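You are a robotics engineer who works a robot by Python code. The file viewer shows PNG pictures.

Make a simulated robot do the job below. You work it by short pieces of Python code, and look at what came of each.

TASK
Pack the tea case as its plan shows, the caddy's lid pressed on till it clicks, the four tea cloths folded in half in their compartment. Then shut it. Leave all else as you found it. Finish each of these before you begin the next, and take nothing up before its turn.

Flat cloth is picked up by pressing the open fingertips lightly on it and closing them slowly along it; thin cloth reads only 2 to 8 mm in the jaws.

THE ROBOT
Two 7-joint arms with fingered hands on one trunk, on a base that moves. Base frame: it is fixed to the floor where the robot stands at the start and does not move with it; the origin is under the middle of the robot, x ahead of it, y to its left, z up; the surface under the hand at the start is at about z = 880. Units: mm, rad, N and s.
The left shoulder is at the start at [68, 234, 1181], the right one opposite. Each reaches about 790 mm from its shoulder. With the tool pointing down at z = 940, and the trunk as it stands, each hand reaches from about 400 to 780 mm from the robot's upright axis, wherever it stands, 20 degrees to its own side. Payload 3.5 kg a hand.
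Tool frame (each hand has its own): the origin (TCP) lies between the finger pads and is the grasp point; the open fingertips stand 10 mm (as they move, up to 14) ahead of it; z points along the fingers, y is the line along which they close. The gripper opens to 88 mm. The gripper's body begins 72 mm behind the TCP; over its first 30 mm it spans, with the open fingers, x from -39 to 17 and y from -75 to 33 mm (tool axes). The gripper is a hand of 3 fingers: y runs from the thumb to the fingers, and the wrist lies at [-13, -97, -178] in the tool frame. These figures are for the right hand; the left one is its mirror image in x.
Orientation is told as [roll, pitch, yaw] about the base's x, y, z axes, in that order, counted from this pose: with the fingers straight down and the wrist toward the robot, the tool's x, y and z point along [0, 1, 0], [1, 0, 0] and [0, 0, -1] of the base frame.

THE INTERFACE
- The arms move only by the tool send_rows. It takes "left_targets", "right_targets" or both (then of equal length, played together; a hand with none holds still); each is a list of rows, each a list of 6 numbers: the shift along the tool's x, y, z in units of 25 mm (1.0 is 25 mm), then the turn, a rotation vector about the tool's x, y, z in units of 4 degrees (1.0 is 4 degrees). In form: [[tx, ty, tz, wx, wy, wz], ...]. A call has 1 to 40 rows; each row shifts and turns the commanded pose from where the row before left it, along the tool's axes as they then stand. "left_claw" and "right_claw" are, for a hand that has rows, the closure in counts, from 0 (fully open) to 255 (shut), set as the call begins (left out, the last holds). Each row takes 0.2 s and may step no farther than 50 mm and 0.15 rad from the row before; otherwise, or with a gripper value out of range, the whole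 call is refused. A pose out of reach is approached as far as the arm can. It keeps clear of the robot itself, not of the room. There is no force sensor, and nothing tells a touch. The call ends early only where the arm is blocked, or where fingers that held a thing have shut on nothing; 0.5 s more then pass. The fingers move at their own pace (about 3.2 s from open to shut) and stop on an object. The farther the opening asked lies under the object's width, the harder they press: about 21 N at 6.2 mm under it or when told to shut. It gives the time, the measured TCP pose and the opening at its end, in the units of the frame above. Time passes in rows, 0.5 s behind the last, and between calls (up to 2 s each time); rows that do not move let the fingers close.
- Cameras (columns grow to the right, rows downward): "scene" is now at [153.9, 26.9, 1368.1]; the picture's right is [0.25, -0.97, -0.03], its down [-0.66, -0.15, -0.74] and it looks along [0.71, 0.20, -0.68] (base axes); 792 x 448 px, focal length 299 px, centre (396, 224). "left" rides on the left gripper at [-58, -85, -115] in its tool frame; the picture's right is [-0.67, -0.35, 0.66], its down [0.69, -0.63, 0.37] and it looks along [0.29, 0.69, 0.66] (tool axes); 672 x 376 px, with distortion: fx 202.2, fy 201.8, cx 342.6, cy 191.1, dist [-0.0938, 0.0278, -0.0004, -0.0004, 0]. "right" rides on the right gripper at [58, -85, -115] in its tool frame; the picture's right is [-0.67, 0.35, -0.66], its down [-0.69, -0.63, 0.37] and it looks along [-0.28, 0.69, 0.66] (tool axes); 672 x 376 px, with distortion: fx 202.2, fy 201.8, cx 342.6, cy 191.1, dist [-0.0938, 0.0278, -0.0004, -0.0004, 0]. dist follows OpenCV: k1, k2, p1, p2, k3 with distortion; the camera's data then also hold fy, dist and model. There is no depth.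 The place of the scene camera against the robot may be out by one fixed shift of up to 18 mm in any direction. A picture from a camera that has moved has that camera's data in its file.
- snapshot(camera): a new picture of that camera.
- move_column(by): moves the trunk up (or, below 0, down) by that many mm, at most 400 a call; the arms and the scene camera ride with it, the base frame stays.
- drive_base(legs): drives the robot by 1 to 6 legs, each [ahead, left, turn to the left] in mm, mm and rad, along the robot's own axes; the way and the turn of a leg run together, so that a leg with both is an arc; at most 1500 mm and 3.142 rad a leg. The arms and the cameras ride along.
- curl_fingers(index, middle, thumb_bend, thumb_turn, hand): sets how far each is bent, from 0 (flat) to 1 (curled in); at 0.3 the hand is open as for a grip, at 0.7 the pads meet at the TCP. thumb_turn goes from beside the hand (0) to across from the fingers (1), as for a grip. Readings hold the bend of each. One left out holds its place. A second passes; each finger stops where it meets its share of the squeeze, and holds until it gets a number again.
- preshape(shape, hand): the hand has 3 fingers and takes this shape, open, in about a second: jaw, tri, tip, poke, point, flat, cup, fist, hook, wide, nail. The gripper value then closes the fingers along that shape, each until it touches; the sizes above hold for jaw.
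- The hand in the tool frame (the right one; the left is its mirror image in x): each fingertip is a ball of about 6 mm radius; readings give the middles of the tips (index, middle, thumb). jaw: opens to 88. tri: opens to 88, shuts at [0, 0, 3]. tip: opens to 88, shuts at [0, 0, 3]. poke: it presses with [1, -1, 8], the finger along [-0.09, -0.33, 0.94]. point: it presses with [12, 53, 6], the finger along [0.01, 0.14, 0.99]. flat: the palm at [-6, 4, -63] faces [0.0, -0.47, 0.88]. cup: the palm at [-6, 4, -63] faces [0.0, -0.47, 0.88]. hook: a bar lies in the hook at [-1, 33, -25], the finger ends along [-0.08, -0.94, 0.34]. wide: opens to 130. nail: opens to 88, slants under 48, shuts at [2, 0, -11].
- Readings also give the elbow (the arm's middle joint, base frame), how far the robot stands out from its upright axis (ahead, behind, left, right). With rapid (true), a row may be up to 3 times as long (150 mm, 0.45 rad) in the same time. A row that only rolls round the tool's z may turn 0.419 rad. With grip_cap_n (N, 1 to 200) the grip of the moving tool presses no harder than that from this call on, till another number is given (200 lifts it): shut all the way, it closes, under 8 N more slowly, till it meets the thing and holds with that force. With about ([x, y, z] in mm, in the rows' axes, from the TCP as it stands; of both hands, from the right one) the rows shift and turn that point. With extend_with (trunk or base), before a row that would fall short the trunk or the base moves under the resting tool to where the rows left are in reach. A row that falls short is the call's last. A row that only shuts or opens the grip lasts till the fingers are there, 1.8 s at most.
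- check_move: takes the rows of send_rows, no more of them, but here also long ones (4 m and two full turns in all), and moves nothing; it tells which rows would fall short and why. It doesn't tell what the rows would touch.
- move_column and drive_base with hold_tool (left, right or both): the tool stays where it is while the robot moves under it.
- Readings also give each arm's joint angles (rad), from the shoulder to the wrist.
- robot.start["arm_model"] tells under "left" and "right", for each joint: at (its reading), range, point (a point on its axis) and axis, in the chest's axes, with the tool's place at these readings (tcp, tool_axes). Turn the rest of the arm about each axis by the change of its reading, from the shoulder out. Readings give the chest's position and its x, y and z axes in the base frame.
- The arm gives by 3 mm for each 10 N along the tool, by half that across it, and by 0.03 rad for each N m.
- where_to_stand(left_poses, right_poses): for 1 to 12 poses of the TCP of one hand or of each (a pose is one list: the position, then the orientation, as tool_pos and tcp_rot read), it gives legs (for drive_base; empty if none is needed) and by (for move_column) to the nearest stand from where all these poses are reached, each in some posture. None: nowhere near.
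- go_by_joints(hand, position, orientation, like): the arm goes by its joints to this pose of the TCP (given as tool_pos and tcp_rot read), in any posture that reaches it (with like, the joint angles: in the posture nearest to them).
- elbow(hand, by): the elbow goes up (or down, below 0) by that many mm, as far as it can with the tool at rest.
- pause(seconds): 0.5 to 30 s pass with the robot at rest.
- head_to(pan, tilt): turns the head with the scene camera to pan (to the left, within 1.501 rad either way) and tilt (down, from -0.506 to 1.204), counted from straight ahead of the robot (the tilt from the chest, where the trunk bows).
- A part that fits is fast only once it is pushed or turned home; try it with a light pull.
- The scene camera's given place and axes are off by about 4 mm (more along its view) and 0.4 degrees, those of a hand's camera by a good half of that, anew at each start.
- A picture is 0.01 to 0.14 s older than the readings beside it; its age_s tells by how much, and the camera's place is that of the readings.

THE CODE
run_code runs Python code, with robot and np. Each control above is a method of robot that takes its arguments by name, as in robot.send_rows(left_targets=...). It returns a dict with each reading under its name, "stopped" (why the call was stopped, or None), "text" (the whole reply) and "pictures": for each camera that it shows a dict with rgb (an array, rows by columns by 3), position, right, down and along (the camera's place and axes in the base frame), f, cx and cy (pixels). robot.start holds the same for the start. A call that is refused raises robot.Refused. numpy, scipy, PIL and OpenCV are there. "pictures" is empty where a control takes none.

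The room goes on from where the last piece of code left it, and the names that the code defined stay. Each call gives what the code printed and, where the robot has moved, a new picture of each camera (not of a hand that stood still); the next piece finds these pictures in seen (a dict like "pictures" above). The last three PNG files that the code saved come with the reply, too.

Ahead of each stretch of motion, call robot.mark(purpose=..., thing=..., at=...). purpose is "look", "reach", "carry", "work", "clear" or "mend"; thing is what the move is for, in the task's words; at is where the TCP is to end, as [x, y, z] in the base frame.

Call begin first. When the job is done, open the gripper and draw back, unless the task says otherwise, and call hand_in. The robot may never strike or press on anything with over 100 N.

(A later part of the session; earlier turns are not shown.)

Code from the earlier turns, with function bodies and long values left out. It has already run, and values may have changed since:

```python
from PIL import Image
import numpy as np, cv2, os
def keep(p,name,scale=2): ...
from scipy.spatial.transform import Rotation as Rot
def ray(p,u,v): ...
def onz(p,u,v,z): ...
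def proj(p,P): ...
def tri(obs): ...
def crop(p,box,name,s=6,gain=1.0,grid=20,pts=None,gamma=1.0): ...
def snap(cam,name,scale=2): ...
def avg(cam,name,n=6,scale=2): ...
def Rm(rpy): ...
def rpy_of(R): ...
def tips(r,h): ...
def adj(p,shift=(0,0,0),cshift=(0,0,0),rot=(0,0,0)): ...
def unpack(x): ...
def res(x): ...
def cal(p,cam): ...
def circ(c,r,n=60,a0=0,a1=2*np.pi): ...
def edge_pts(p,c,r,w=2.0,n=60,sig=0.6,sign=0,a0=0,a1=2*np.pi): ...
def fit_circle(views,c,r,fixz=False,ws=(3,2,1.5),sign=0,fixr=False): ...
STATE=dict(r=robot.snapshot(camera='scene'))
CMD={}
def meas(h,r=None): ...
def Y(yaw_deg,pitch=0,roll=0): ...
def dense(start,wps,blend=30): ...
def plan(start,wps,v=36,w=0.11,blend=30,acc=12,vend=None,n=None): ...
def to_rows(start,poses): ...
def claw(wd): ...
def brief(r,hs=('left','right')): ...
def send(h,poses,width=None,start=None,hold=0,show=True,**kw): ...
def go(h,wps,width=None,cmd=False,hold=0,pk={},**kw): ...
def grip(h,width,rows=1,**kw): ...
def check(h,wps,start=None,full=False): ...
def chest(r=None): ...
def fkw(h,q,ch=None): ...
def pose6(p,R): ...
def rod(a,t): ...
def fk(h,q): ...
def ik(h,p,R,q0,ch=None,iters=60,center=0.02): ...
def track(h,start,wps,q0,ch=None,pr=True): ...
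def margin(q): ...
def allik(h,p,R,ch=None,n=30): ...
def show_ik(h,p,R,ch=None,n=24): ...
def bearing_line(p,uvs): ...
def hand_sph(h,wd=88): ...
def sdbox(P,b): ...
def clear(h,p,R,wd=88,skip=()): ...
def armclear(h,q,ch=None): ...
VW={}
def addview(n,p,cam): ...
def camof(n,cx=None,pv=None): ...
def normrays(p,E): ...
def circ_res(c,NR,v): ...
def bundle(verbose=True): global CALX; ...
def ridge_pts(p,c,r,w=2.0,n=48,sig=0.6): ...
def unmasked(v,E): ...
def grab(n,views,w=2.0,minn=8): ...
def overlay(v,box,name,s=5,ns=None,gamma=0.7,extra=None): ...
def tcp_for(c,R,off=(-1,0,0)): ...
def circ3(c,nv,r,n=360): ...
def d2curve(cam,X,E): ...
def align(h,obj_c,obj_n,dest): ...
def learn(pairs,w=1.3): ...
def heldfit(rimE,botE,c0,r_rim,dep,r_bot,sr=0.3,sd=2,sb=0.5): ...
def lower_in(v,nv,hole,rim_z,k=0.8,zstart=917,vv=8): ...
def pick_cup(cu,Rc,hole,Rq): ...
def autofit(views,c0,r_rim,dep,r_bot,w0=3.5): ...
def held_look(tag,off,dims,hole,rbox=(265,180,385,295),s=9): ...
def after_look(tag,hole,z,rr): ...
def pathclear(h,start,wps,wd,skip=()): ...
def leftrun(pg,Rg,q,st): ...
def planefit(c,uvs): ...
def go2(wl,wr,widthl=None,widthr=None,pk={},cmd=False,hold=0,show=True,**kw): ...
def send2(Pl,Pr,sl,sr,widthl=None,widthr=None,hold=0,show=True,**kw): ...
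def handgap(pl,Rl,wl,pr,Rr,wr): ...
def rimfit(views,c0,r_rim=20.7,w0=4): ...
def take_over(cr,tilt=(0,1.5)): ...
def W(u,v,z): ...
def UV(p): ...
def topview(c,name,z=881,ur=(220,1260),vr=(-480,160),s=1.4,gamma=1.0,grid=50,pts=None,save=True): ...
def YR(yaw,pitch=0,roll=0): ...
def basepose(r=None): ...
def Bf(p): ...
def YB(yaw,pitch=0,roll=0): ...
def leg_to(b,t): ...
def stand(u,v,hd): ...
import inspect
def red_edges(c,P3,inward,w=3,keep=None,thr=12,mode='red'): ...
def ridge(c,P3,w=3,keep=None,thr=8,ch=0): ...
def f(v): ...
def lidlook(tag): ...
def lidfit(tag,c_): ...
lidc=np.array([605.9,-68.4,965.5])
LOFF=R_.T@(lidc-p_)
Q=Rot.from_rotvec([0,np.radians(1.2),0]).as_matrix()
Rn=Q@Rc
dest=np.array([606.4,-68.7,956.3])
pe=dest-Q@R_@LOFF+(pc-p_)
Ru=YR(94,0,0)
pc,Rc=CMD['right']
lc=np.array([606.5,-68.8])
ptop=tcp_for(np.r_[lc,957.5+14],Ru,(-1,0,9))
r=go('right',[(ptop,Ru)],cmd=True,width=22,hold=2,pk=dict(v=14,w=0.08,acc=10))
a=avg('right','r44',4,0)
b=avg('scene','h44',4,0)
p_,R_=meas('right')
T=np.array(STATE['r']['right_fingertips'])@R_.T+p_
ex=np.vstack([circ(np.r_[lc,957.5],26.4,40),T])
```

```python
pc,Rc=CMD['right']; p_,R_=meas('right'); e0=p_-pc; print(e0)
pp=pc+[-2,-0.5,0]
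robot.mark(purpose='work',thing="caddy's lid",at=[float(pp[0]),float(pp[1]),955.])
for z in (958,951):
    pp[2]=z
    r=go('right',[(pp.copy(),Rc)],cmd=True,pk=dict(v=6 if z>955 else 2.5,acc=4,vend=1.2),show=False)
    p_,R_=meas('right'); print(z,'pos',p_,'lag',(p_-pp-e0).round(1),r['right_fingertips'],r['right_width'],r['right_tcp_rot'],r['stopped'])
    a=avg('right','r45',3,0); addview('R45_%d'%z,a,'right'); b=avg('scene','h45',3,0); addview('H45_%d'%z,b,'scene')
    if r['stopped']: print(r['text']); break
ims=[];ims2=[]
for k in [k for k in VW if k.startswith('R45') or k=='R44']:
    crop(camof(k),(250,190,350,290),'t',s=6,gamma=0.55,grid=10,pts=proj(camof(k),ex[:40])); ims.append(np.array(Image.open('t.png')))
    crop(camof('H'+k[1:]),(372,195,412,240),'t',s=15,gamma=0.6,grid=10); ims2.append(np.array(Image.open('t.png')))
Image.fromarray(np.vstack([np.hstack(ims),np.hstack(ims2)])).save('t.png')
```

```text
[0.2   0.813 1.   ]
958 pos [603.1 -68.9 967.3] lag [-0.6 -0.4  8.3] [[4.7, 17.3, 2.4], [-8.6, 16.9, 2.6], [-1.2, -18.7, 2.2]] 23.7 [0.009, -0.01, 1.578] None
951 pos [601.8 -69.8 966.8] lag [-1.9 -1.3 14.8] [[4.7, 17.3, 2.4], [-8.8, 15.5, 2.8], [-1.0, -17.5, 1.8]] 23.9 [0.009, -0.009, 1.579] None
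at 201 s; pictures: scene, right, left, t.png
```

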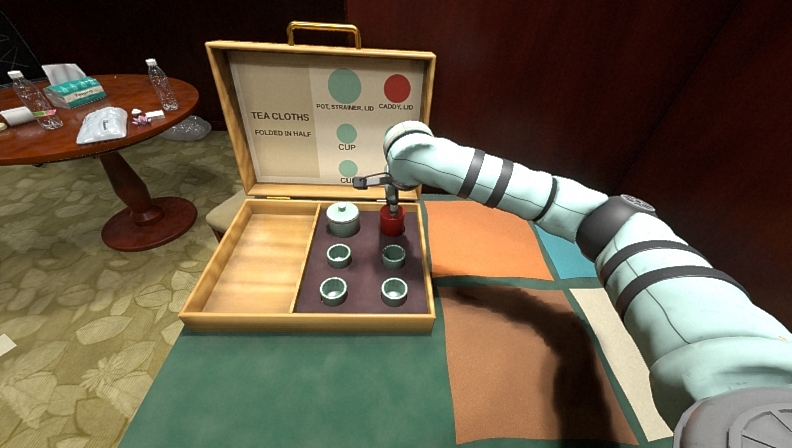

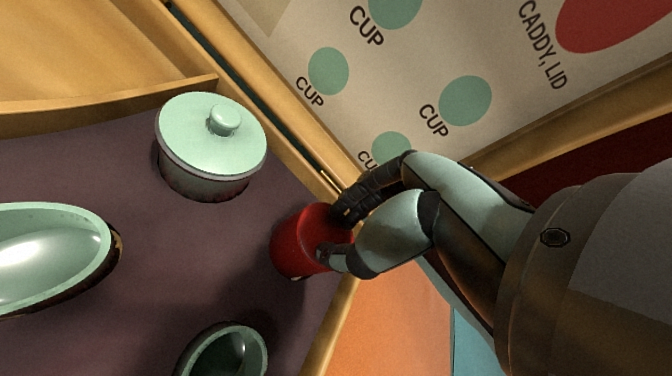

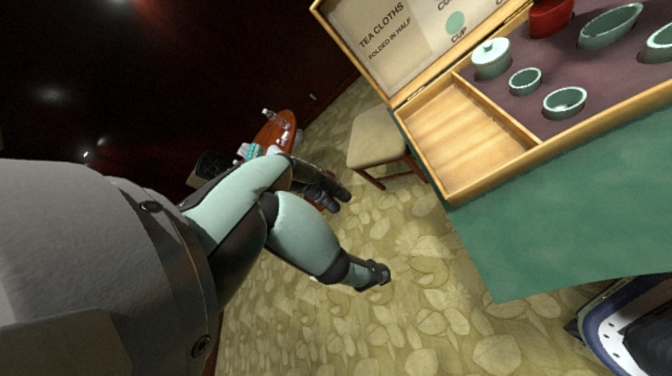

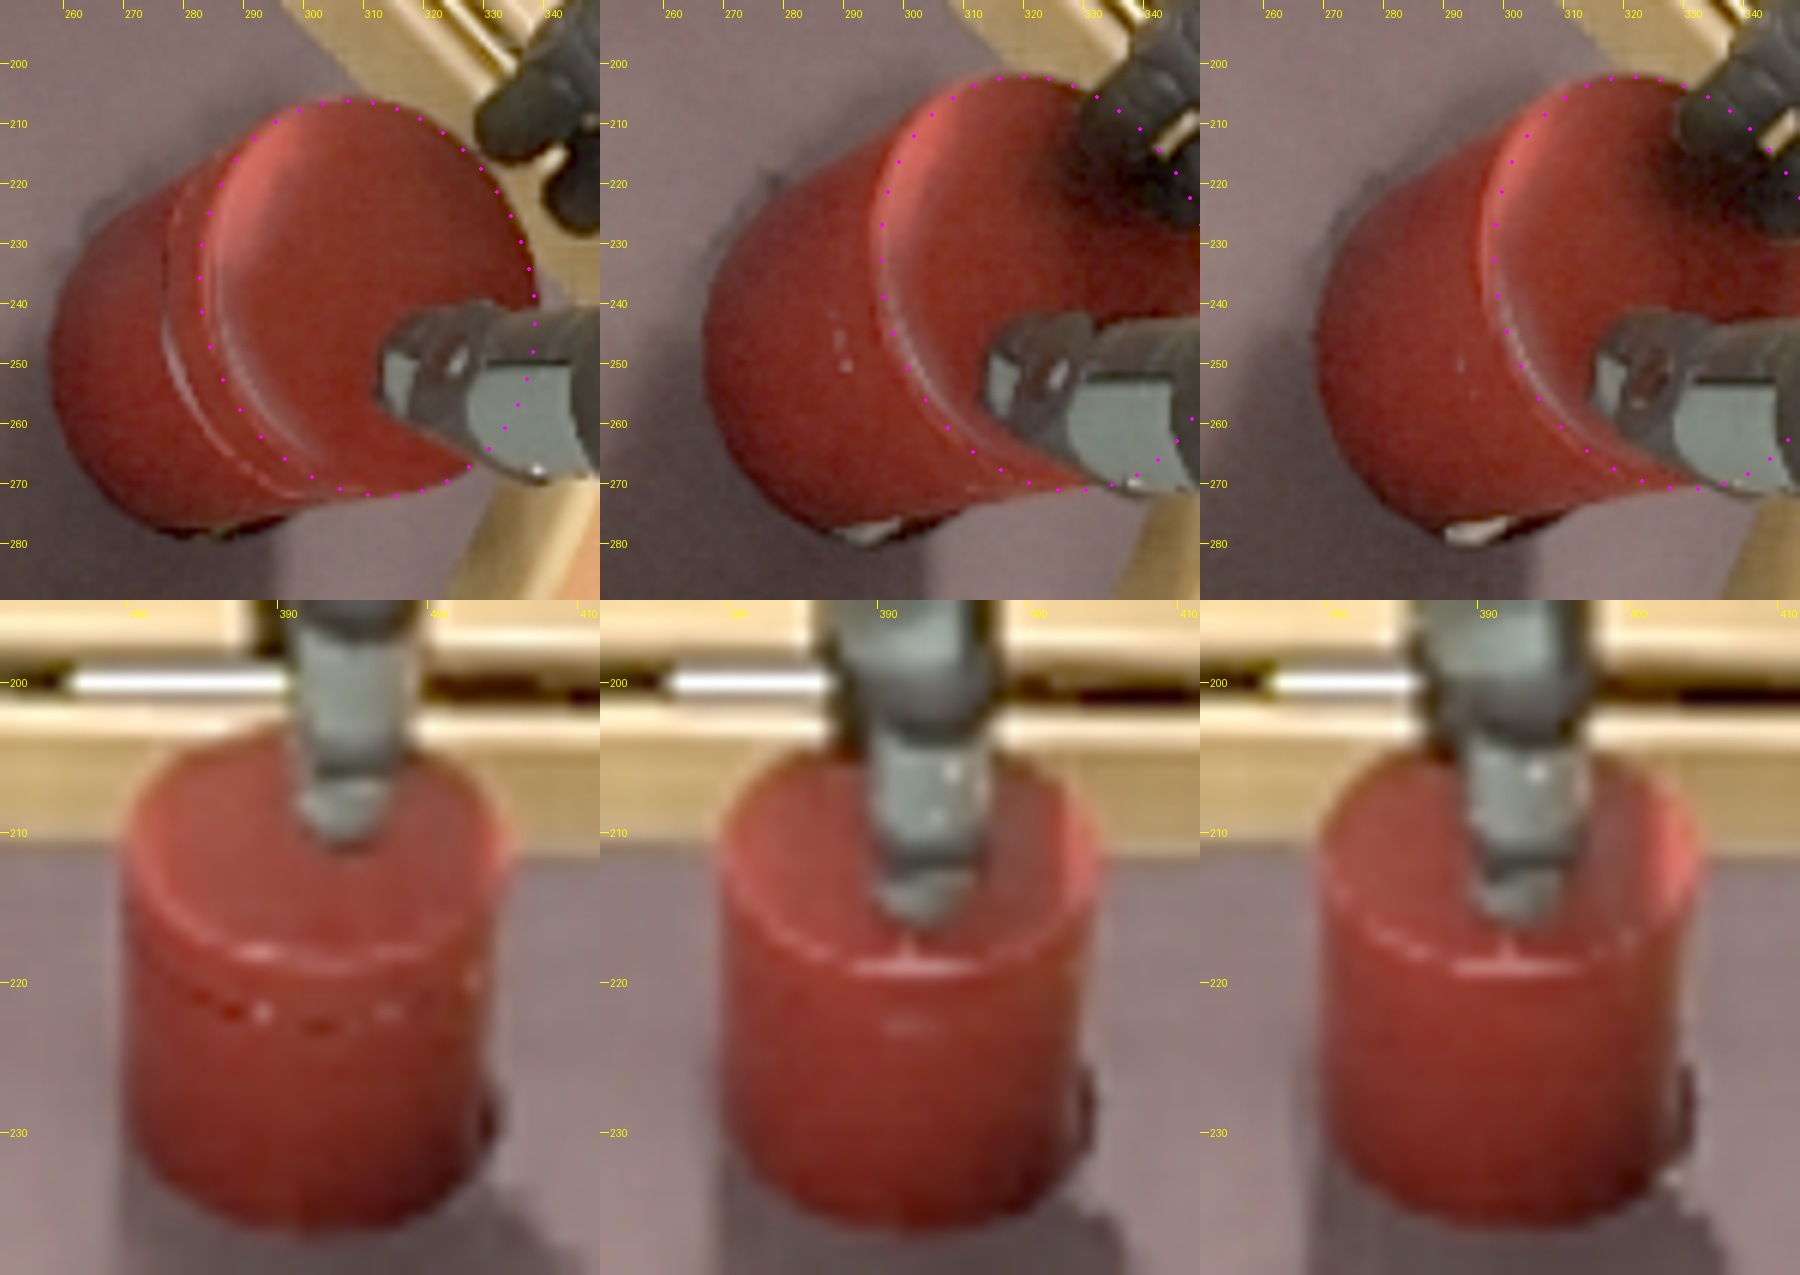

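```python
pc,Rc=CMD['right']
pg=np.array([602.8,-69.3,955.0])
robot.mark(purpose='work',thing="caddy's lid",at=[602.8,-69.3,962.])
r=go('right',[(np.r_[pg[:2],970],Rc)],cmd=True,pk=dict(v=10,acc=8),show=False)
r=go('right',[(np.r_[pg[:2],973],Rc)],cmd=True,width=64,hold=5,pk=dict(v=1.5),show=False); print(r['right_width'])
a=avg('right','r46a',3,0); addview('R46a',a,'right')
assert r['right_width']>58
r=go('right',[(pg,Rc)],cmd=True,pk=dict(v=8,acc=6,vend=4),show=False)
r=grip('right',0,grip_cap_n=6)
b=avg('scene','h46a',3,0); addview('H46a',b,'scene')
r=go('right',[(pg+[0,0,7],Rc)],cmd=True,pk=dict(v=4,acc=3)); print(r['right_fingertips'])
a=avg('right','r46',4,0); addview('R46',a,'right'); b=avg('scene','h46',4,0); addview('H46',b,'scene')
ims=[];ims2=[]
for k in ['46a','46']:
    crop(camof('R'+k),(250,180,370,300),'t',s=5,gamma=0.55,grid=10); ims.append(np.array(Image.open('t.png')))
    crop(camof('H'+k),(372,195,412,240),'t',s=15,gamma=0.6,grid=10); ims2.append(np.array(Image.open('t.png')))
Image.fromarray(np.vstack([np.hstack(ims),np.hstack(ims2)])).save('t.png')
```

```text
65.9
grip 48.0 None [[5.1, 29.2, 2.9], [-9.6, 28.5, 2.7], [-1.0, -32.1, 1.8]] [602.7, -67.9, 955.3]
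t 207.9 stopped None
 right pos [602.8, -68.9, 962.1] rot [0.1, 0.1, 90.5] w 47.6 elbow [873.0, -294.0, 1104.0] q [1.06, 1.01, -0.79, 1.73, 1.31, -1.78, 1.74]
 chest [559.8, -703.5, 1167.9] base [562.1, -712.4, 1.937]
[[5.1, 29.2, 2.9], [-9.6, 28.5, 2.7], [-1.0, -32.1, 1.8]]
at 208 s; pictures: scene, right, left, t.png
```

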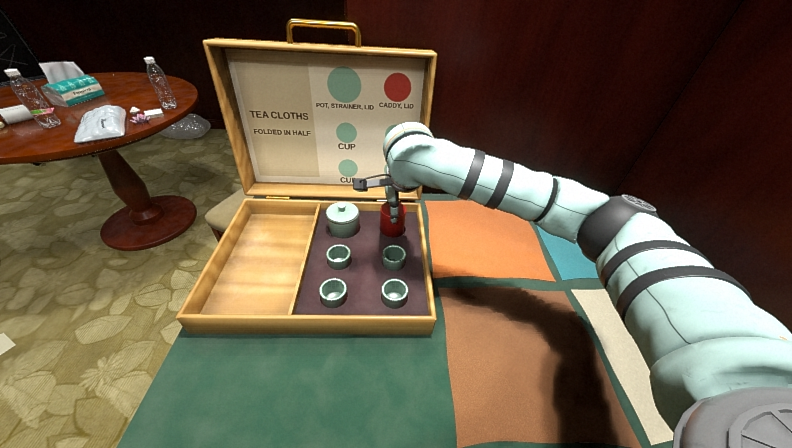

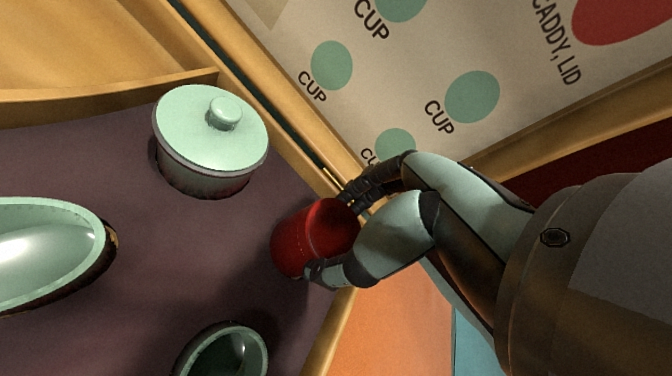

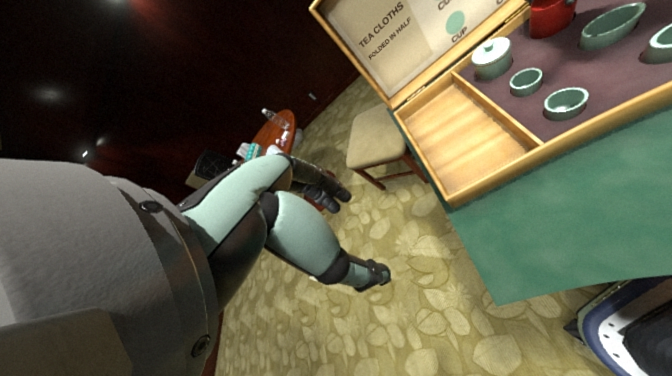

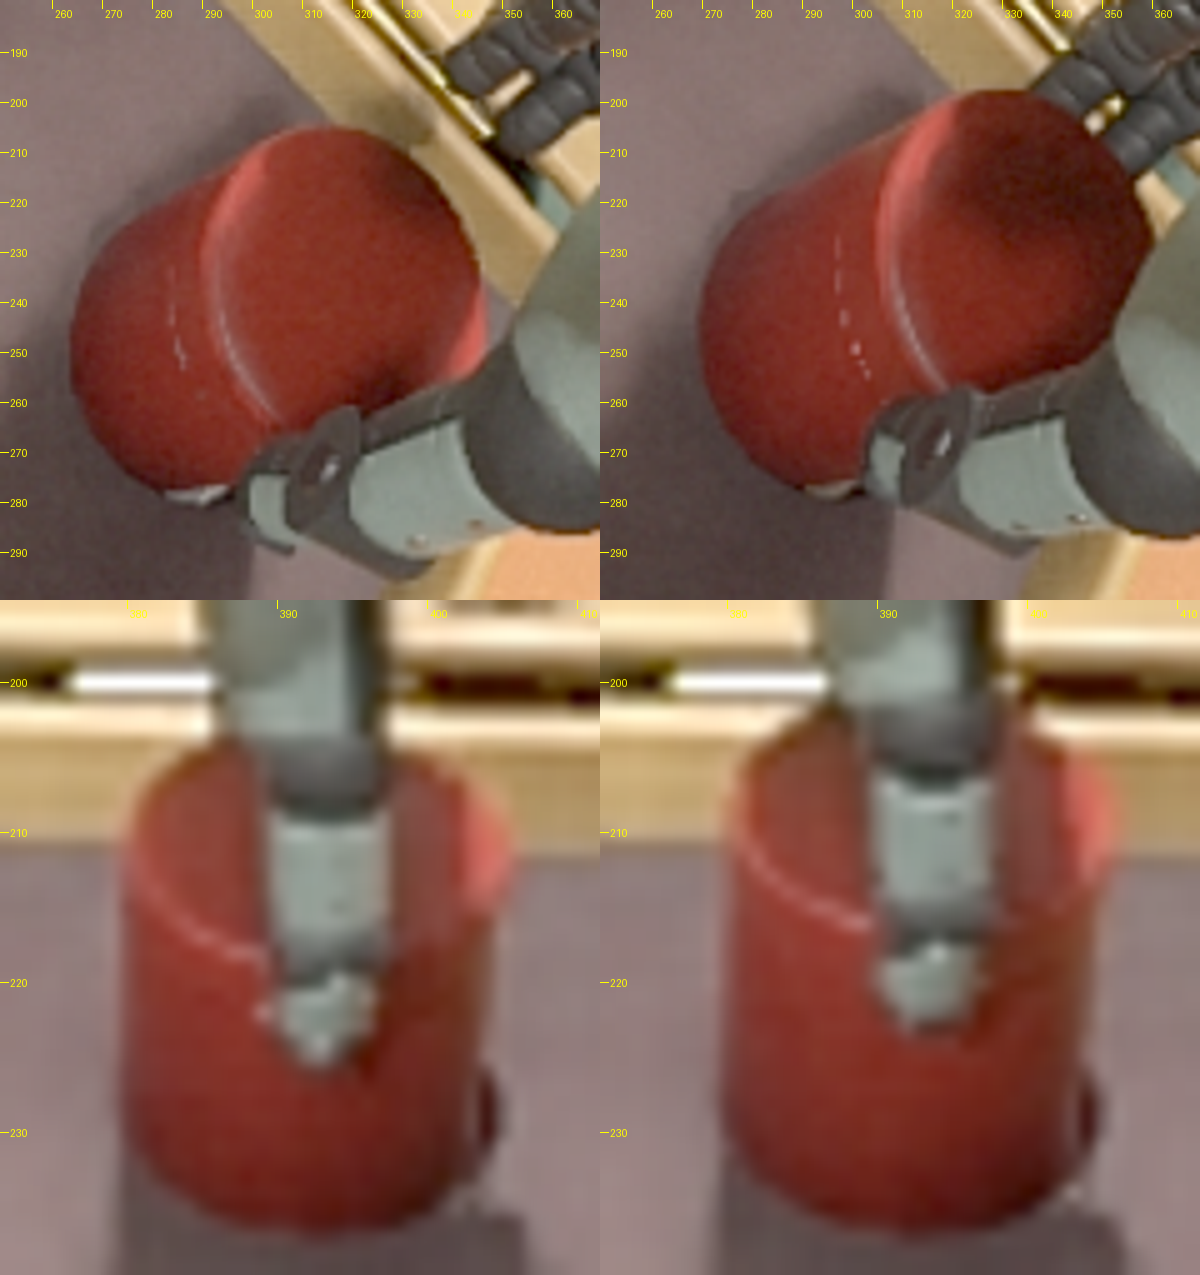

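```python
pc,Rc=CMD['right']
robot.mark(purpose='carry',thing="caddy",at=[603.,-69.3,954.])
r=go('right',[(pg+[0.3,0,-0.8],Rc)],cmd=True,pk=dict(v=4,acc=3,vend=2),show=False)
robot.mark(purpose='clear',thing="caddy",at=[603.,-69.3,954.])
r=grip('right',60)
for h in('left','right'): print([j['range'] for j in robot.start['arm_model'][h]['joints']] if 'joints' in robot.start['arm_model'][h] else robot.start['arm_model'][h])
```

```text
grip 58.8 None [[5.2, 36.3, 3.7], [-10.1, 34.9, 3.2], [-0.4, -37.4, 2.6]] [603.0, -68.5, 954.9]
{'at': [1.62193, 1.49103, -0.75555, 2.13628, 2.23105, -2.01236, 1.72334], 'range': [[-1.15192, 2.96706], [-0.40143, 2.56563], [-2.56563, 2.56563], [0.03491, 2.51327], [-2.86234, 2.86234], [-2.86234, 2.86234], [-3.00197, 3.00197]], 'point': [[36.9, 172.3, 1.0], [56.7, 233.5, 21.1], [90.1, 313.1, 47.7], [185.2, 485.5, 128.5], [231.4, 420.4, 181.7], [291.0, 251.8, 258.0], [329.1, 251.8, 218.4]], 'axis': [[0.0008, -0.9552, -0.2961], [-0.0536, -0.2957, 0.9538], [-0.3693, -0.8816, -0.2941], [0.712, -0.0651, -0.6992], [-0.3063, 0.8672, -0.3926], [-0.9635, 0.1307, -0.2338], [-0.6939, -0.0001, 0.7201]], 'slides': [False, False, False, False, False, False, False], 'tcp': [408.6, 239.1, 93.2], 'tool_axes': [[-0.0008, 1.0, -0.0006], [0.9927, 0.0008, 0.1208], [0.1208, -0.0005, -0.9927]]}
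{'at': [2.23489, 1.12504, -1.29224, 2.12529, -2.09893, 1.90328, -2.24886], 'range': [[-1.15192, 2.96706], [-0.40143, 2.56563], [-2.56563, 2.56563], [0.03491, 2.51327], [-2.86234, 2.86234], [-2.86234, 2.86234], [-3.00197, 3.00197]], 'point': [[36.9, -173.7, 0.8], [52.5, -231.6, 31.6], [100.6, -283.9, 87.4], [224.1, -382.3, 230.0], [247.3, -292.8, 255.5], [256.5, -98.8, 263.6], [294.8, -98.6, 224.1]], 'axis': [[-0.0007, -0.9555, 0.2949], [0.6182, -0.2322, -0.7509], [0.5328, -0.5786, 0.6176], [-0.7533, 0.0083, 0.6576], [0.0473, 0.998, 0.0416], [-0.1383, 0.5423, -0.8288], [0.696, 0.0024, -0.718]], 'slides': [False, False, False, False, False, False, False], 'tcp': [374.6, -85.7, 99.1], 'tool_axes': [[-0.004, 1.0, -0.0005], [0.9923, 0.004, 0.1237], [0.1237, 0.0, -0.9923]]}
at 210 s; pictures: scene, right
```

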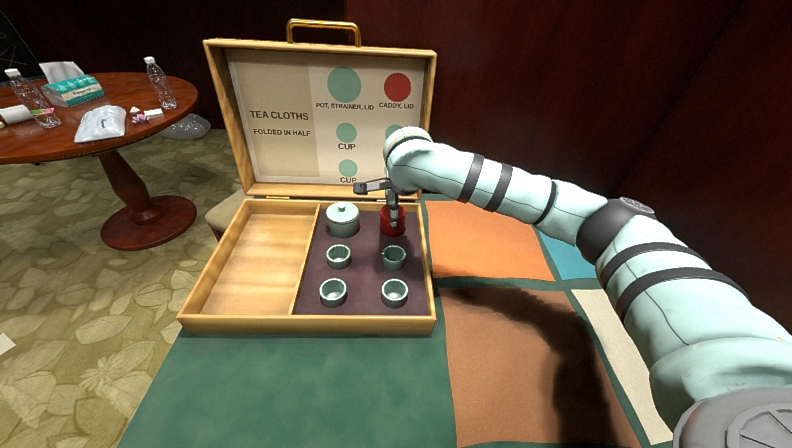

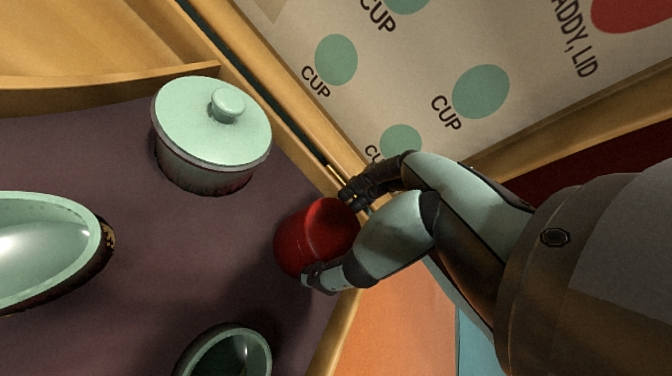

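```python
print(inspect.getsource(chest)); r=STATE['r']
print(r['text'])
topview(camof('H30'),'t1',z=881,ur=(640,1260),vr=(-480,160),s=1.6)
topview(camof('H31'),'t2',z=881,ur=(640,1260),vr=(-480,160),s=1.6)
topview(camof('H44'),'t3',z=881,ur=(640,1260),vr=(-480,160),s=1.6)
```

```text
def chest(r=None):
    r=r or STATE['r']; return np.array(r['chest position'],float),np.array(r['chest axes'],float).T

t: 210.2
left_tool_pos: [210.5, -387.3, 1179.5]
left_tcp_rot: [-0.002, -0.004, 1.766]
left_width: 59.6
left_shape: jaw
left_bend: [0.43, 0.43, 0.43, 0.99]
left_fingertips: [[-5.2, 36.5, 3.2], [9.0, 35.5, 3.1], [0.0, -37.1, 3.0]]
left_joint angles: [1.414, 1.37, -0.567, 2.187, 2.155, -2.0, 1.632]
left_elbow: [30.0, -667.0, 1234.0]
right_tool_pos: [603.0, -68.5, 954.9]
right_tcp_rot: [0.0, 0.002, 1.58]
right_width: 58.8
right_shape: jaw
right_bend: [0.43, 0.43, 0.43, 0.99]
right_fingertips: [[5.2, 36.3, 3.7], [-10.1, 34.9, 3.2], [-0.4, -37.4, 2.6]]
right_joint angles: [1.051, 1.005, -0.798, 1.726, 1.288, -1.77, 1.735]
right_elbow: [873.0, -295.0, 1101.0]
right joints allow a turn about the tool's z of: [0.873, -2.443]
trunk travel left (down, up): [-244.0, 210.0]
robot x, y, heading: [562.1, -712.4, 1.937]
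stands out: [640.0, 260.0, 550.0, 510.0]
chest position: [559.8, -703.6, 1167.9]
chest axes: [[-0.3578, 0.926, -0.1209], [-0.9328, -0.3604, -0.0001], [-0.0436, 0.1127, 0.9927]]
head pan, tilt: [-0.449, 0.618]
at 210 s; pictures: t1.png, t2.png, t3.png
```

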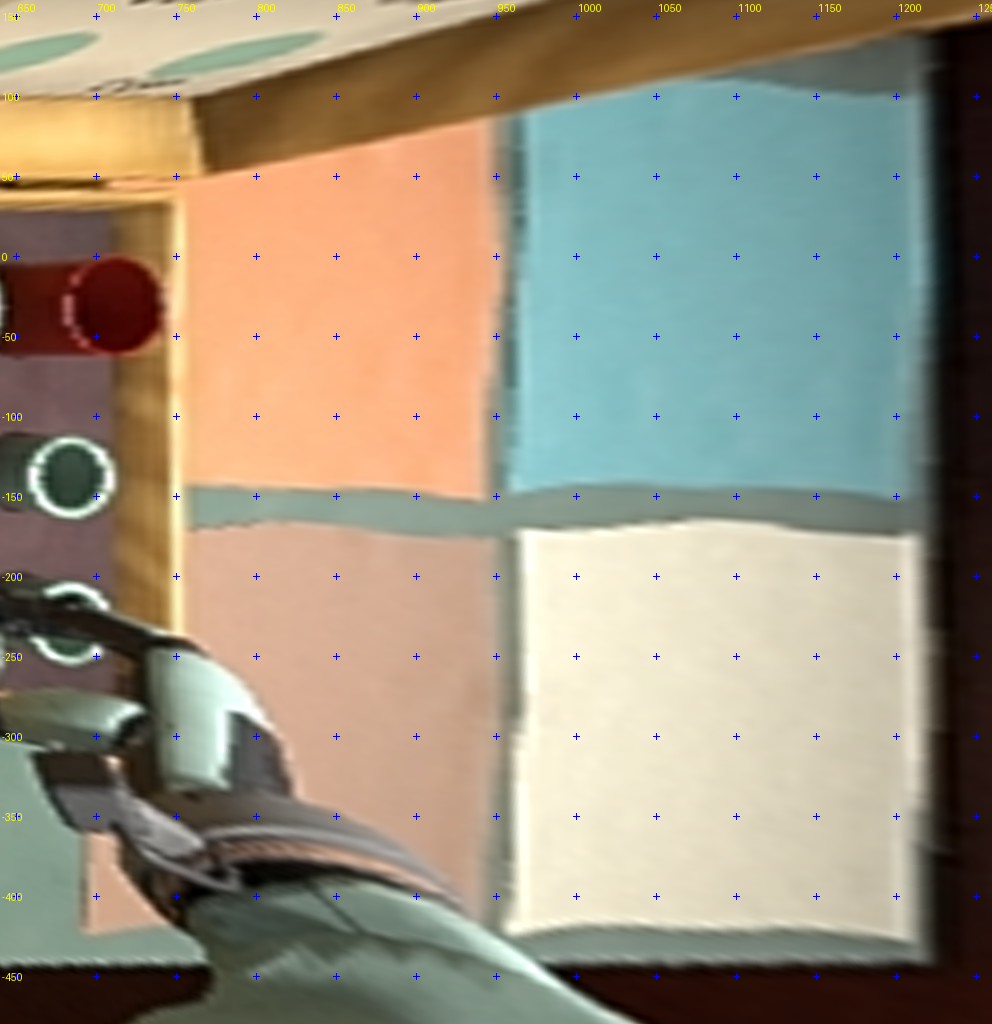

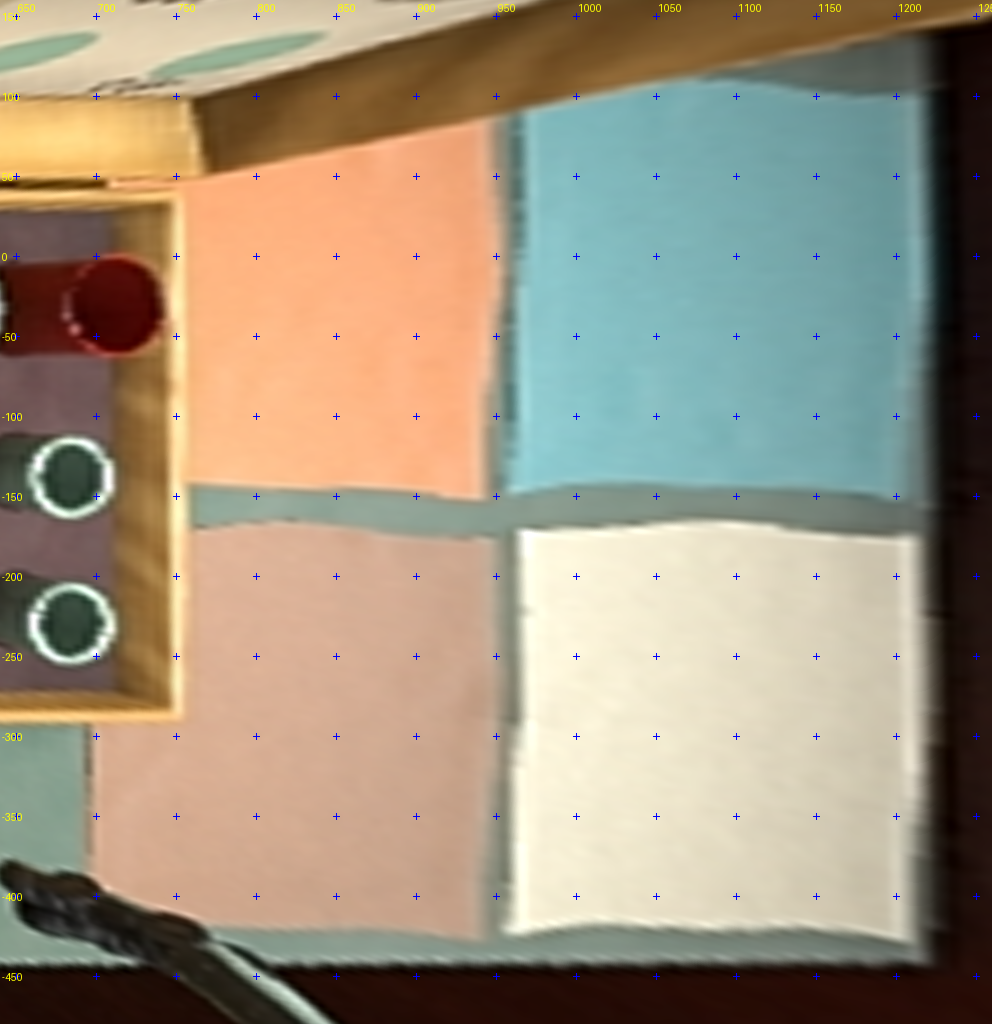

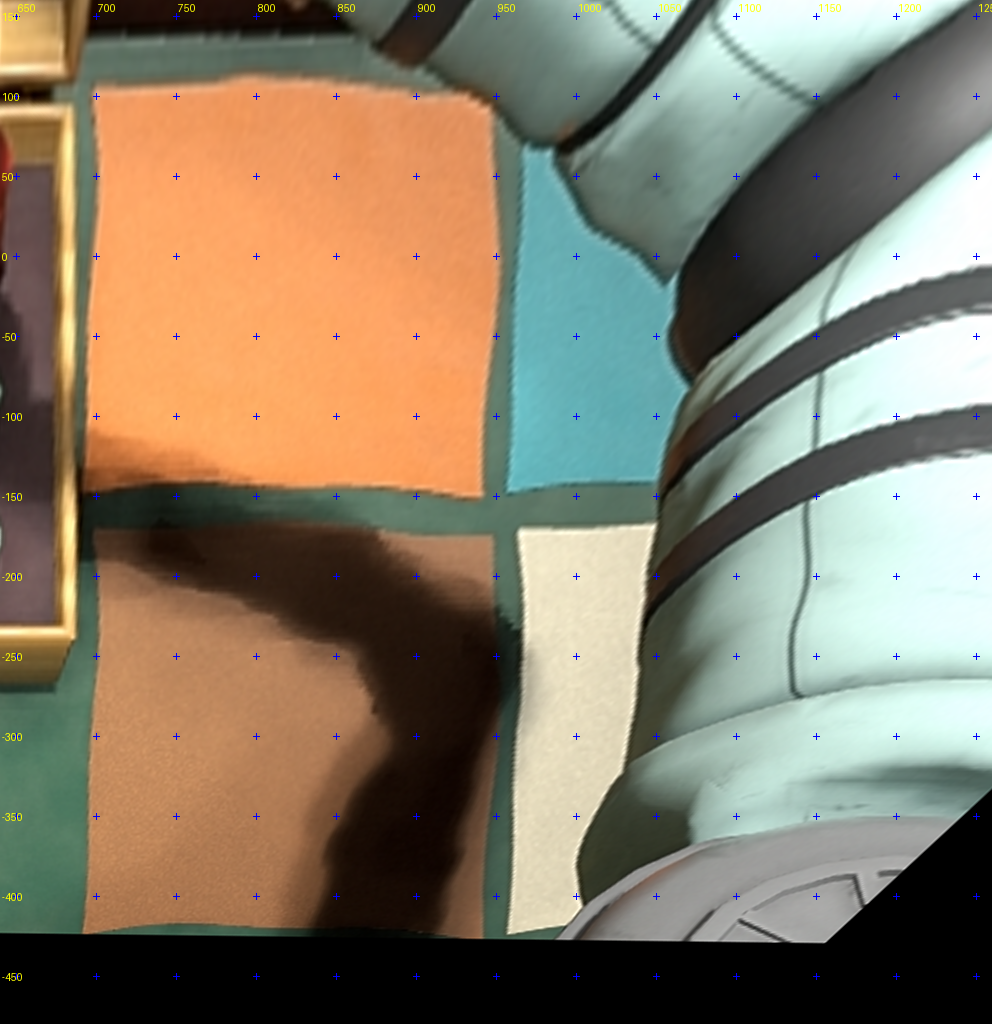

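```python
c_now,C_now=chest(); b_now=basepose(); Rb=Rot.from_euler('z',b_now[2]).as_matrix()
CH0=(Rb.T@(c_now-[b_now[0],b_now[1],0]),Rb.T@C_now); print(CH0)
def chest_at(u,v,hd,dz=0):
    b=stand(u,v,hd); Rz=Rot.from_euler('z',b[2]).as_matrix(); return Rz@CH0[0]+[b[0],b[1],dz],Rz@CH0[1]
qL=np.array(r['left_joint angles']); qR=np.array(r['right_joint angles'])
CLO={'pink':(820,-297),'orange':(821,-20),'white':(1087,-297),'blue':(1087,-21)}
def ev(h,ch,poses,q0):
    q=np.array(q0); o=[]
    for (u,v,z,yaw,pit,rol) in poses:
        q,ep,er=ik(h,W(u,v,z),YR(yaw,pit,rol),q,ch,iters=80); _,_,pts=fkw(h,q,ch)
        d=np.linalg.norm(pts[5]-pts[1]); ac=armclear(h,q,ch)
        o.append('e%.0f m%.2f d%.0f el%s c%d(%s)'%(ep+er*100,margin(q),d,UV(pts[3]).round().astype(int).tolist(),min(ac.values()),min(ac,key=ac.get)))
    return o,q
print(YR(0,20,0).round(2))
for st_ in ((680,-660,80),(700,-660,75),(650,-660,75),(720,-660,70),(680,-680,65),(600,-670,65)):
    ch=chest_at(*st_); print(st_)
    print('  L',*ev('left',ch,[(730,-297,890,85,0,0),(730,-20,890,85,0,0),(997,-297,890,85,0,0),(997,-20,890,85,0,0)],qL)[0],sep=' | ')
    print('  R',*ev('right',ch,[(910,-297,890,100,0,0),(910,-20,890,100,0,0)],qR)[0],sep=' | ')
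```

```text
(array([   9.04 ,   -1.004, 1167.9  ]), array([[ 0.993, -0.002,  0.121],
       [ 0.002,  1.   ,  0.   ],
       [-0.121, -0.   ,  0.993]]))
[[ 0.06  0.94 -0.34]
 [ 1.   -0.05  0.02]
 [ 0.   -0.34 -0.94]]
(680, -660, 80)
  L | e0 m0.19 d316 el[453, -263, 1094] c99(case) | e0 m0.90 d516 el[464, -261, 1102] c98(case) | e0 m0.06 d550 el[691, -373, 1098] c142(case) | e99 m0.22 d587 el[665, -337, 1118] c126(case)
  R | e0 m0.13 d272 el[1187, -535, 1056] c-21(back) | e0 m0.95 d534 el[1048, -379, 1072] c118(back)
(700, -660, 75)
  L | e0 m0.09 d283 el[463, -246, 1094] c97(case) | e0 m1.10 d486 el[455, -245, 1102] c98(case) | e0 m0.25 d517 el[696, -332, 1086] c113(case) | e59 m0.12 d590 el[720, -344, 1121] c142(table)
  R | e0 m0.20 d290 el[1187, -532, 1037] c-21(back) | e0 m0.77 d554 el[1035, -384, 1080] c131(back)
(650, -660, 75)
  L | e0 m0.08 d323 el[467, -242, 1106] c106(case) | e0 m0.95 d510 el[454, -242, 1104] c98(case) | e0 m0.04 d564 el[691, -380, 1105] c146(table) | e102 m0.23 d589 el[661, -335, 1119] c127(case)
  R | e0 m0.22 d294 el[1163, -570, 1056] c3(back) | e0 m0.84 d556 el[1008, -392, 1080] c136(table)
(720, -660, 70)
  L | e2 m0.00 d250 el[478, -226, 1110] c106(case) | e0 m0.95 d457 el[450, -229, 1120] c100(case) | e0 m0.35 d482 el[708, -293, 1094] c112(case) | e28 m0.30 d589 el[731, -305, 1120] c144(table)
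  R | e0 m0.29 d311 el[1186, -532, 1026] c-20(back) | e0 m0.55 d575 el[1011, -390, 1094] c145(table)
(680, -680, 65)
  L | e3 m0.00 d272 el[484, -223, 1126] c116(case) | e0 m1.03 d471 el[450, -226, 1126] c101(case) | e0 m0.43 d508 el[703, -312, 1104] c125(case) | e51 m0.30 d589 el[709, -314, 1120] c142(case)
  R | e0 m0.44 d349 el[1152, -580, 1032] c14(back) | e39 m0.30 d588 el[948, -425, 1110] c132(table)
(600, -670, 65)
  L | e5 m0.00 d335 el[505, -221, 1175] c136(case) | e0 m1.10 d504 el[449, -212, 1144] c101(case) | e0 m0.05 d582 el[695, -403, 1126] c146(table) | e108 m0.00 d588 el[671, -358, 1119] c130(case)
  R | e0 m0.46 d353 el[1107, -623, 1051] c59(back) | e35 m0.30 d588 el[907, -421, 1109] c134(table)
at 210 s; pictures: none, as the robot has not moved
```

```python
def score(ch,PL,PR,ql,qr):
    out=[]
    for h,P_,q in(('left',PL,ql),('right',PR,qr)):
        q=np.array(q); e=0;m=9;c=999;dm=[];j6=0
        for (u,v,z,yaw,pit,rol) in P_:
            q,ep,er=ik(h,W(u,v,z),YR(yaw,pit,rol),q,ch,iters=60); _,_,pts=fkw(h,q,ch)
            e=max(e,ep+er*100); m=min(m,margin(q)); c=min(c,min(armclear(h,q,ch).values())); dm.append(np.linalg.norm(pts[5]-pts[1])); j6=max(j6,abs(q[5]))
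        out.append((round(e),round(m,2),c,round(min(dm)),round(max(dm)),round(j6,2)))
    return out
def tabdist(u,v): return np.hypot(max(262-u,0),max(-443-v,0))
q0L=[1.1,1.03,-0.78,1.74,1.35,-1.82,1.74]; q0R=qR
print('pink')
for st_ in ((600,-760,80),(650,-780,80),(600,-760,70),(550,-760,70),(620,-800,70),(560,-720,80),(500,-720,70),(660,-820,90)):
    print(st_,score(chest_at(*st_),[(730,-297,890,85,0,0),(730,-297,1050,85,-20,0)],[(910,-297,890,100,0,0),(910,-297,1050,100,-20,0)],q0L,q0R))
print('place')
for st_ in ((150,-680,50),(100,-640,45),(50,-600,40),(0,-550,35),(-30,-480,25),(-80,-400,20),(250,-700,60),(200,-690,45),(100,-640,30),(-100,-117,0)):
    print(st_,round(tabdist(*st_[:2])),score(chest_at(*st_),[(425,-27,1060,0,-20,0),(425,-27,985,0,-25,0),(340,-27,902,0,-30,0),(312,-27,915,0,-10,0)],[(425,-207,1060,15,-20,0),(425,-207,985,15,-25,0),(340,-207,902,15,-30,0),(312,-207,915,15,-10,0)],q0L,q0R))
```

```text
pink
(600, -760, 80) [(0, 0.38, 103, 382, 434, np.float64(2.45)), (0, 0.3, 30, 314, 377, np.float64(1.23))]
(650, -780, 80) [(0, 0.36, 107, 355, 412, np.float64(2.5)), (0, 0.32, 4, 319, 386, np.float64(1.34))]
(600, -760, 70) [(0, 0.13, 83, 344, 397, np.float64(2.36)), (0, 0.46, 49, 352, 416, np.float64(1.27))]
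(550, -760, 70) [(0, 0.19, 91, 388, 436, np.float64(2.36)), (0, 0.53, 87, 371, 430, np.float64(1.19))]
(620, -800, 70) [(0, 0.38, 104, 351, 407, np.float64(2.46)), (0, 0.6, 51, 385, 449, np.float64(1.27))]
(560, -720, 80) [(0, 0.19, 91, 397, 444, np.float64(2.34)), (0, 0.23, 58, 297, 354, np.float64(1.1))]
(500, -720, 70) [(0, 0.13, 84, 419, 460, np.float64(2.24)), (0, 0.5, 120, 362, 415, np.float64(1.1))]
(660, -820, 90) [(0, 0.67, 119, 414, 472, np.float64(2.1)), (0, 0.31, -3, 318, 384, np.float64(1.29))]
place
(150, -680, 50) 262 [(0, 0.75, 28, 509, 534, np.float64(1.23)), (43, 0.0, 63, 528, 578, np.float64(2.26))]
(100, -640, 45) 255 [(0, 0.9, 28, 476, 508, np.float64(1.13)), (4, 0.0, 85, 500, 543, np.float64(2.21))]
(50, -600, 40) 264 [(0, 0.91, 28, 449, 489, np.float64(1.06)), (12, 0.0, 85, 478, 511, np.float64(2.31))]
(0, -550, 35) 283 [(0, 0.77, 28, 422, 470, np.float64(1.04)), (0, 0.21, 41, 454, 475, np.float64(2.59))]
(-30, -480, 25) 294 [(0, 0.49, 28, 361, 413, np.float64(1.07)), (0, 0.28, 43, 434, 440, np.float64(2.58))]
(-80, -400, 20) 342 [(0, 0.4, 22, 339, 401, np.float64(1.22)), (0, 0.35, 57, 388, 404, np.float64(2.51))]
(250, -700, 60) 257 [(0, 0.62, 28, 534, 549, np.float64(1.39)), (177, 0.0, 61, 540, 589, np.float64(2.34))]
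(200, -690, 45) 255 [(0, 0.61, 28, 490, 506, np.float64(1.21)), (270, 0.0, 78, 565, 590, np.float64(2.46))]
(100, -640, 30) 255 [(0, 0.75, 28, 435, 459, np.float64(0.95)), (135, 0.0, 40, 551, 572, np.float64(2.23))]
(-100, -117, 0) 362 [(0, 0.16, -39, 279, 335, np.float64(2.26)), (0, 0.13, 85, 273, 331, np.float64(1.89))]
at 210 s; pictures: none, as the robot has not moved
```

```python
for st_ in ((570,-790,73),(590,-810,75),(560,-800,78),(600,-830,76)):
    print(st_,score(chest_at(*st_),[(730,-297,890,80,0,0),(730,-297,1050,80,-20,0)],[(910,-297,890,98,0,0),(910,-297,1050,98,-20,0)],q0L,q0R))
P1=(575,-805,75); bP=stand(*P1); b0=basepose()
def xf(bfrom,bto,p,R):
    Q=Rot.from_euler('z',bto[2]-bfrom[2]).as_matrix(); return Q@(np.array(p)-[bfrom[0],bfrom[1],0])+[bto[0],bto[1],0],Q@R
pl,Rl_=xf(bP,b0,W(730,-297,1020),YR(80,-10,0)); pr,Rr_=xf(bP,b0,W(910,-297,1020),YR(98,-10,0))
print(UV(pl),UV(pr),handgap(pl,Rl_,56,pr,Rr_,56), handgap(W(730,-297,890),YR(80),56,W(910,-297,890),YR(98),56))
wr=[(CMD['right'][0]+[0,0,55],CMD['right'][1],25),(pr,Rr_)]; wl=[(pl,Rl_)]
print(pathclear('right',CMD['right'],wr,60),pathclear('left',meas('left'),wl,60))
track('right',CMD['right'],wr,qR); track('left',meas('left'),wl,qL)
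check('right',wr); check('left',wl)
n=14; A_=plan(meas('left'),wl,n=n); B_=plan(CMD['right'],wr,n=n); print([round(handgap(a[0],a[1],58,b[0],b[1],58)) for a,b in zip(A_,B_)])
print(leg_to(b0,bP))
```

```text
(570, -790, 73) [(0, 0.46, 106, 389, 444, np.float64(2.41)), (0, 0.55, 76, 375, 437, np.float64(1.22))]
(590, -810, 75) [(0, 0.58, 114, 393, 450, np.float64(2.28)), (0, 0.57, 65, 380, 443, np.float64(1.23))]
(560, -800, 78) [(0, 0.63, 120, 422, 476, np.float64(2.23)), (0, 0.53, 77, 369, 430, np.float64(1.17))]
(600, -830, 76) [(0, 0.67, 116, 402, 460, np.float64(2.17)), (0, 0.63, 65, 392, 455, np.float64(1.23))]
[ 400.356 -187.863 1020.   ] [ 539.782  -74.02  1020.   ] 50.97562581438467 44.98628344427942
{'table': 73.7, 'lid': 26.8, 'handle': 175.9, 'case': 23.9, 'wall': 125.7, 'back': 537.6, 'pot': 36.4} {'table': 125.8, 'lid': 191.0, 'handle': 286.6, 'case': 76.0, 'wall': 309.8, 'back': 696.7, 'pot': 121.9}
[ 603.  -69. 1009.] err 0.0 margin 0.78 [ 1.15  1.04 -0.78  1.73  1.43 -1.87  1.75] elbow [ 871. -287. 1128.]
[ 535. -105. 1020.] err 0.0 margin 0.67 [ 1.02  1.03 -0.65  1.84  1.37 -1.33  0.9 ] elbow [ 885. -299. 1103.]
[ 389. -210. 1020.] err 0.0 margin 0.32 [ 1.56  0.52 -1.21  1.76  1.38 -2.03  2.25] elbow [ 180. -465. 1164.]
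every row is in reach
right fingertips at the last pose, as now bent (base frame): [[507.0, -82.0, 1024.0], [518.0, -73.0, 1023.0], [560.0, -131.0, 1012.0]]
every row is in reach
left fingertips at the last pose, as now bent (base frame): [[379.0, -175.0, 1023.0], [366.0, -181.0, 1023.0], [406.0, -242.0, 1011.0]]
[365, 351, 329, 301, 278, 244, 211, 179, 148, 118, 90, 69, 57, 51]
[-125.50341478293628, 37.331593969021036, -0.6847262616940686]
at 210 s; pictures: scene
```

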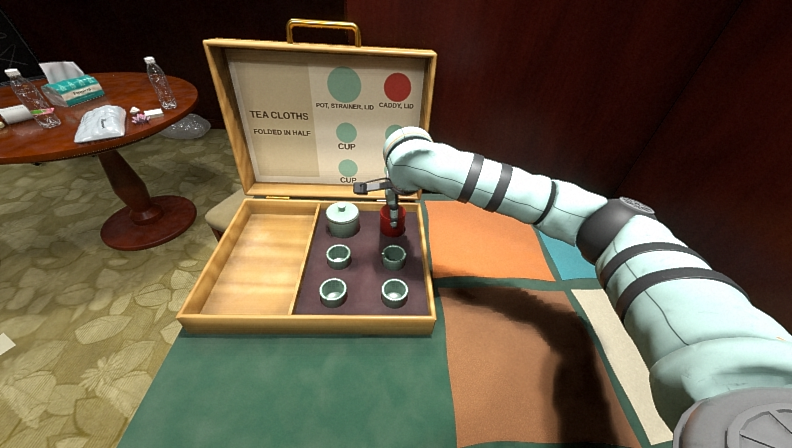

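```python
robot.mark(purpose='reach',thing="tea cloth (pink)",at=[float(x) for x in W(910,-297,890)])
sl=meas('left'); sr=CMD['right']
n=13; Pl=plan(sl,wl,n=n); Pr=plan(sr,wr,n=n,acc=8)
rl=to_rows(sl,Pl); print(np.abs(np.array(rl)[:,:3]).max())
r=send2(Pl,Pr,sl,sr,56,56,grip_cap_n=200)
print(r['stands out'])
eb=np.array(r['right_elbow'],float); e2,_=xf(basepose(),bP,eb,np.eye(3)); print('elbow at P',UV(e2))
```

```text
0.9149872863093009
t 213.9 stopped None
 left pos [390.2, -209.2, 1019.9] rot [0.1, -10.1, 115.8] w 57.3 elbow [181.0, -466.0, 1151.0] q [1.52, 0.5, -1.15, 1.77, 1.37, -2.09, 2.24]
 right pos [535.3, -103.4, 1021.2] rot [0.1, -10.0, 133.6] w 55.0 elbow [885.0, -300.0, 1102.0] q [1.02, 1.03, -0.63, 1.85, 1.37, -1.36, 0.92]
 chest [560.7, -702.5, 1167.3] base [562.1, -712.4, 1.937]
[630.0, 260.0, 320.0, 530.0]
elbow at P [1078.589 -660.998 1102.   ]
at 214 s; pictures: scene, right, left
```

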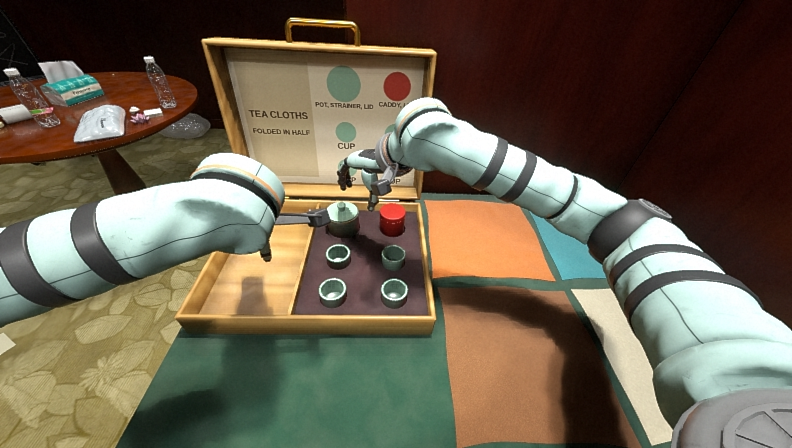

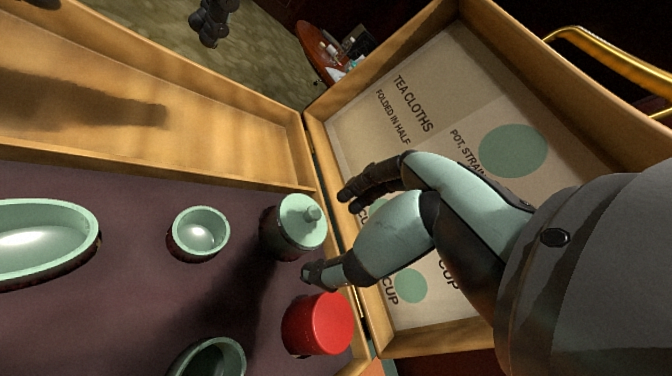

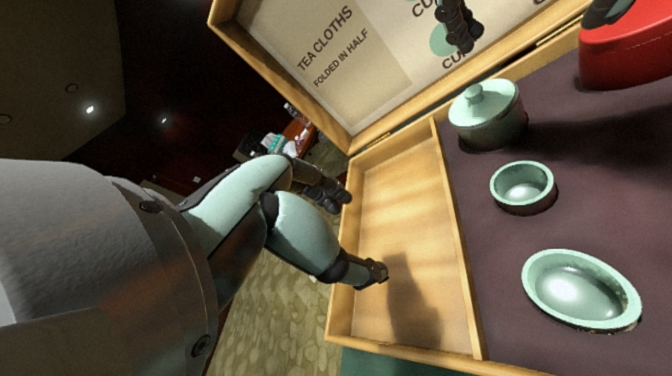

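```python
a=avg('left','l47',3,0); addview('L47',a,'left')
r=robot.drive_base(legs=[leg_to(basepose(),bP)]); STATE['r']=r; print(r['stopped'],basepose(),bP)
r=robot.head_to(pan=0.0,tilt=0.68); STATE['r']=r; brief(r)
for h in('left','right'): print(h,UV(meas(h)[0]).round(1))
b=avg('scene','h48',3,0); addview('H48',b,'scene')
a=avg('left','l48',3,0); addview('L48',a,'left'); a=avg('right','r48',3,0); addview('R48',a,'right')
PK=np.array([(692,-423),(942,-426),(948,-174),(698,-171)])
topview(camof('H48'),'t1',z=881,ur=(640,1000),vr=(-480,-120),s=2.2,pts=PK)
topview(camof('L48'),'t2',z=881,ur=(640,1000),vr=(-480,-120),s=2.2,pts=PK)
topview(camof('R48'),'t3',z=881,ur=(640,1000),vr=(-480,-120),s=2.2,pts=PK)
```

```text
None [ 530.7   -832.9      1.251] [ 528.438 -836.304    1.252]
t 217.6 stopped None
 left pos [715.2, -337.0, 1019.9] rot [0.1, -10.1, 76.4] w 57.3 elbow [391.0, -403.0, 1151.0] q [1.52, 0.5, -1.15, 1.77, 1.37, -2.09, 2.24]
 right pos [893.8, -346.5, 1021.2] rot [0.2, -10.0, 94.2] w 55.0 elbow [1040.0, -720.0, 1102.0] q [1.02, 1.03, -0.63, 1.85, 1.37, -1.36, 0.92]
 chest [534.2, -826.5, 1167.3] base [530.7, -832.8, 1.253]
left [ 733.2 -295.9 1019.9]
right [ 912.  -295.3 1021.2]
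at 218 s; pictures: scene, right, left, t1.png, t2.png, t3.png
```

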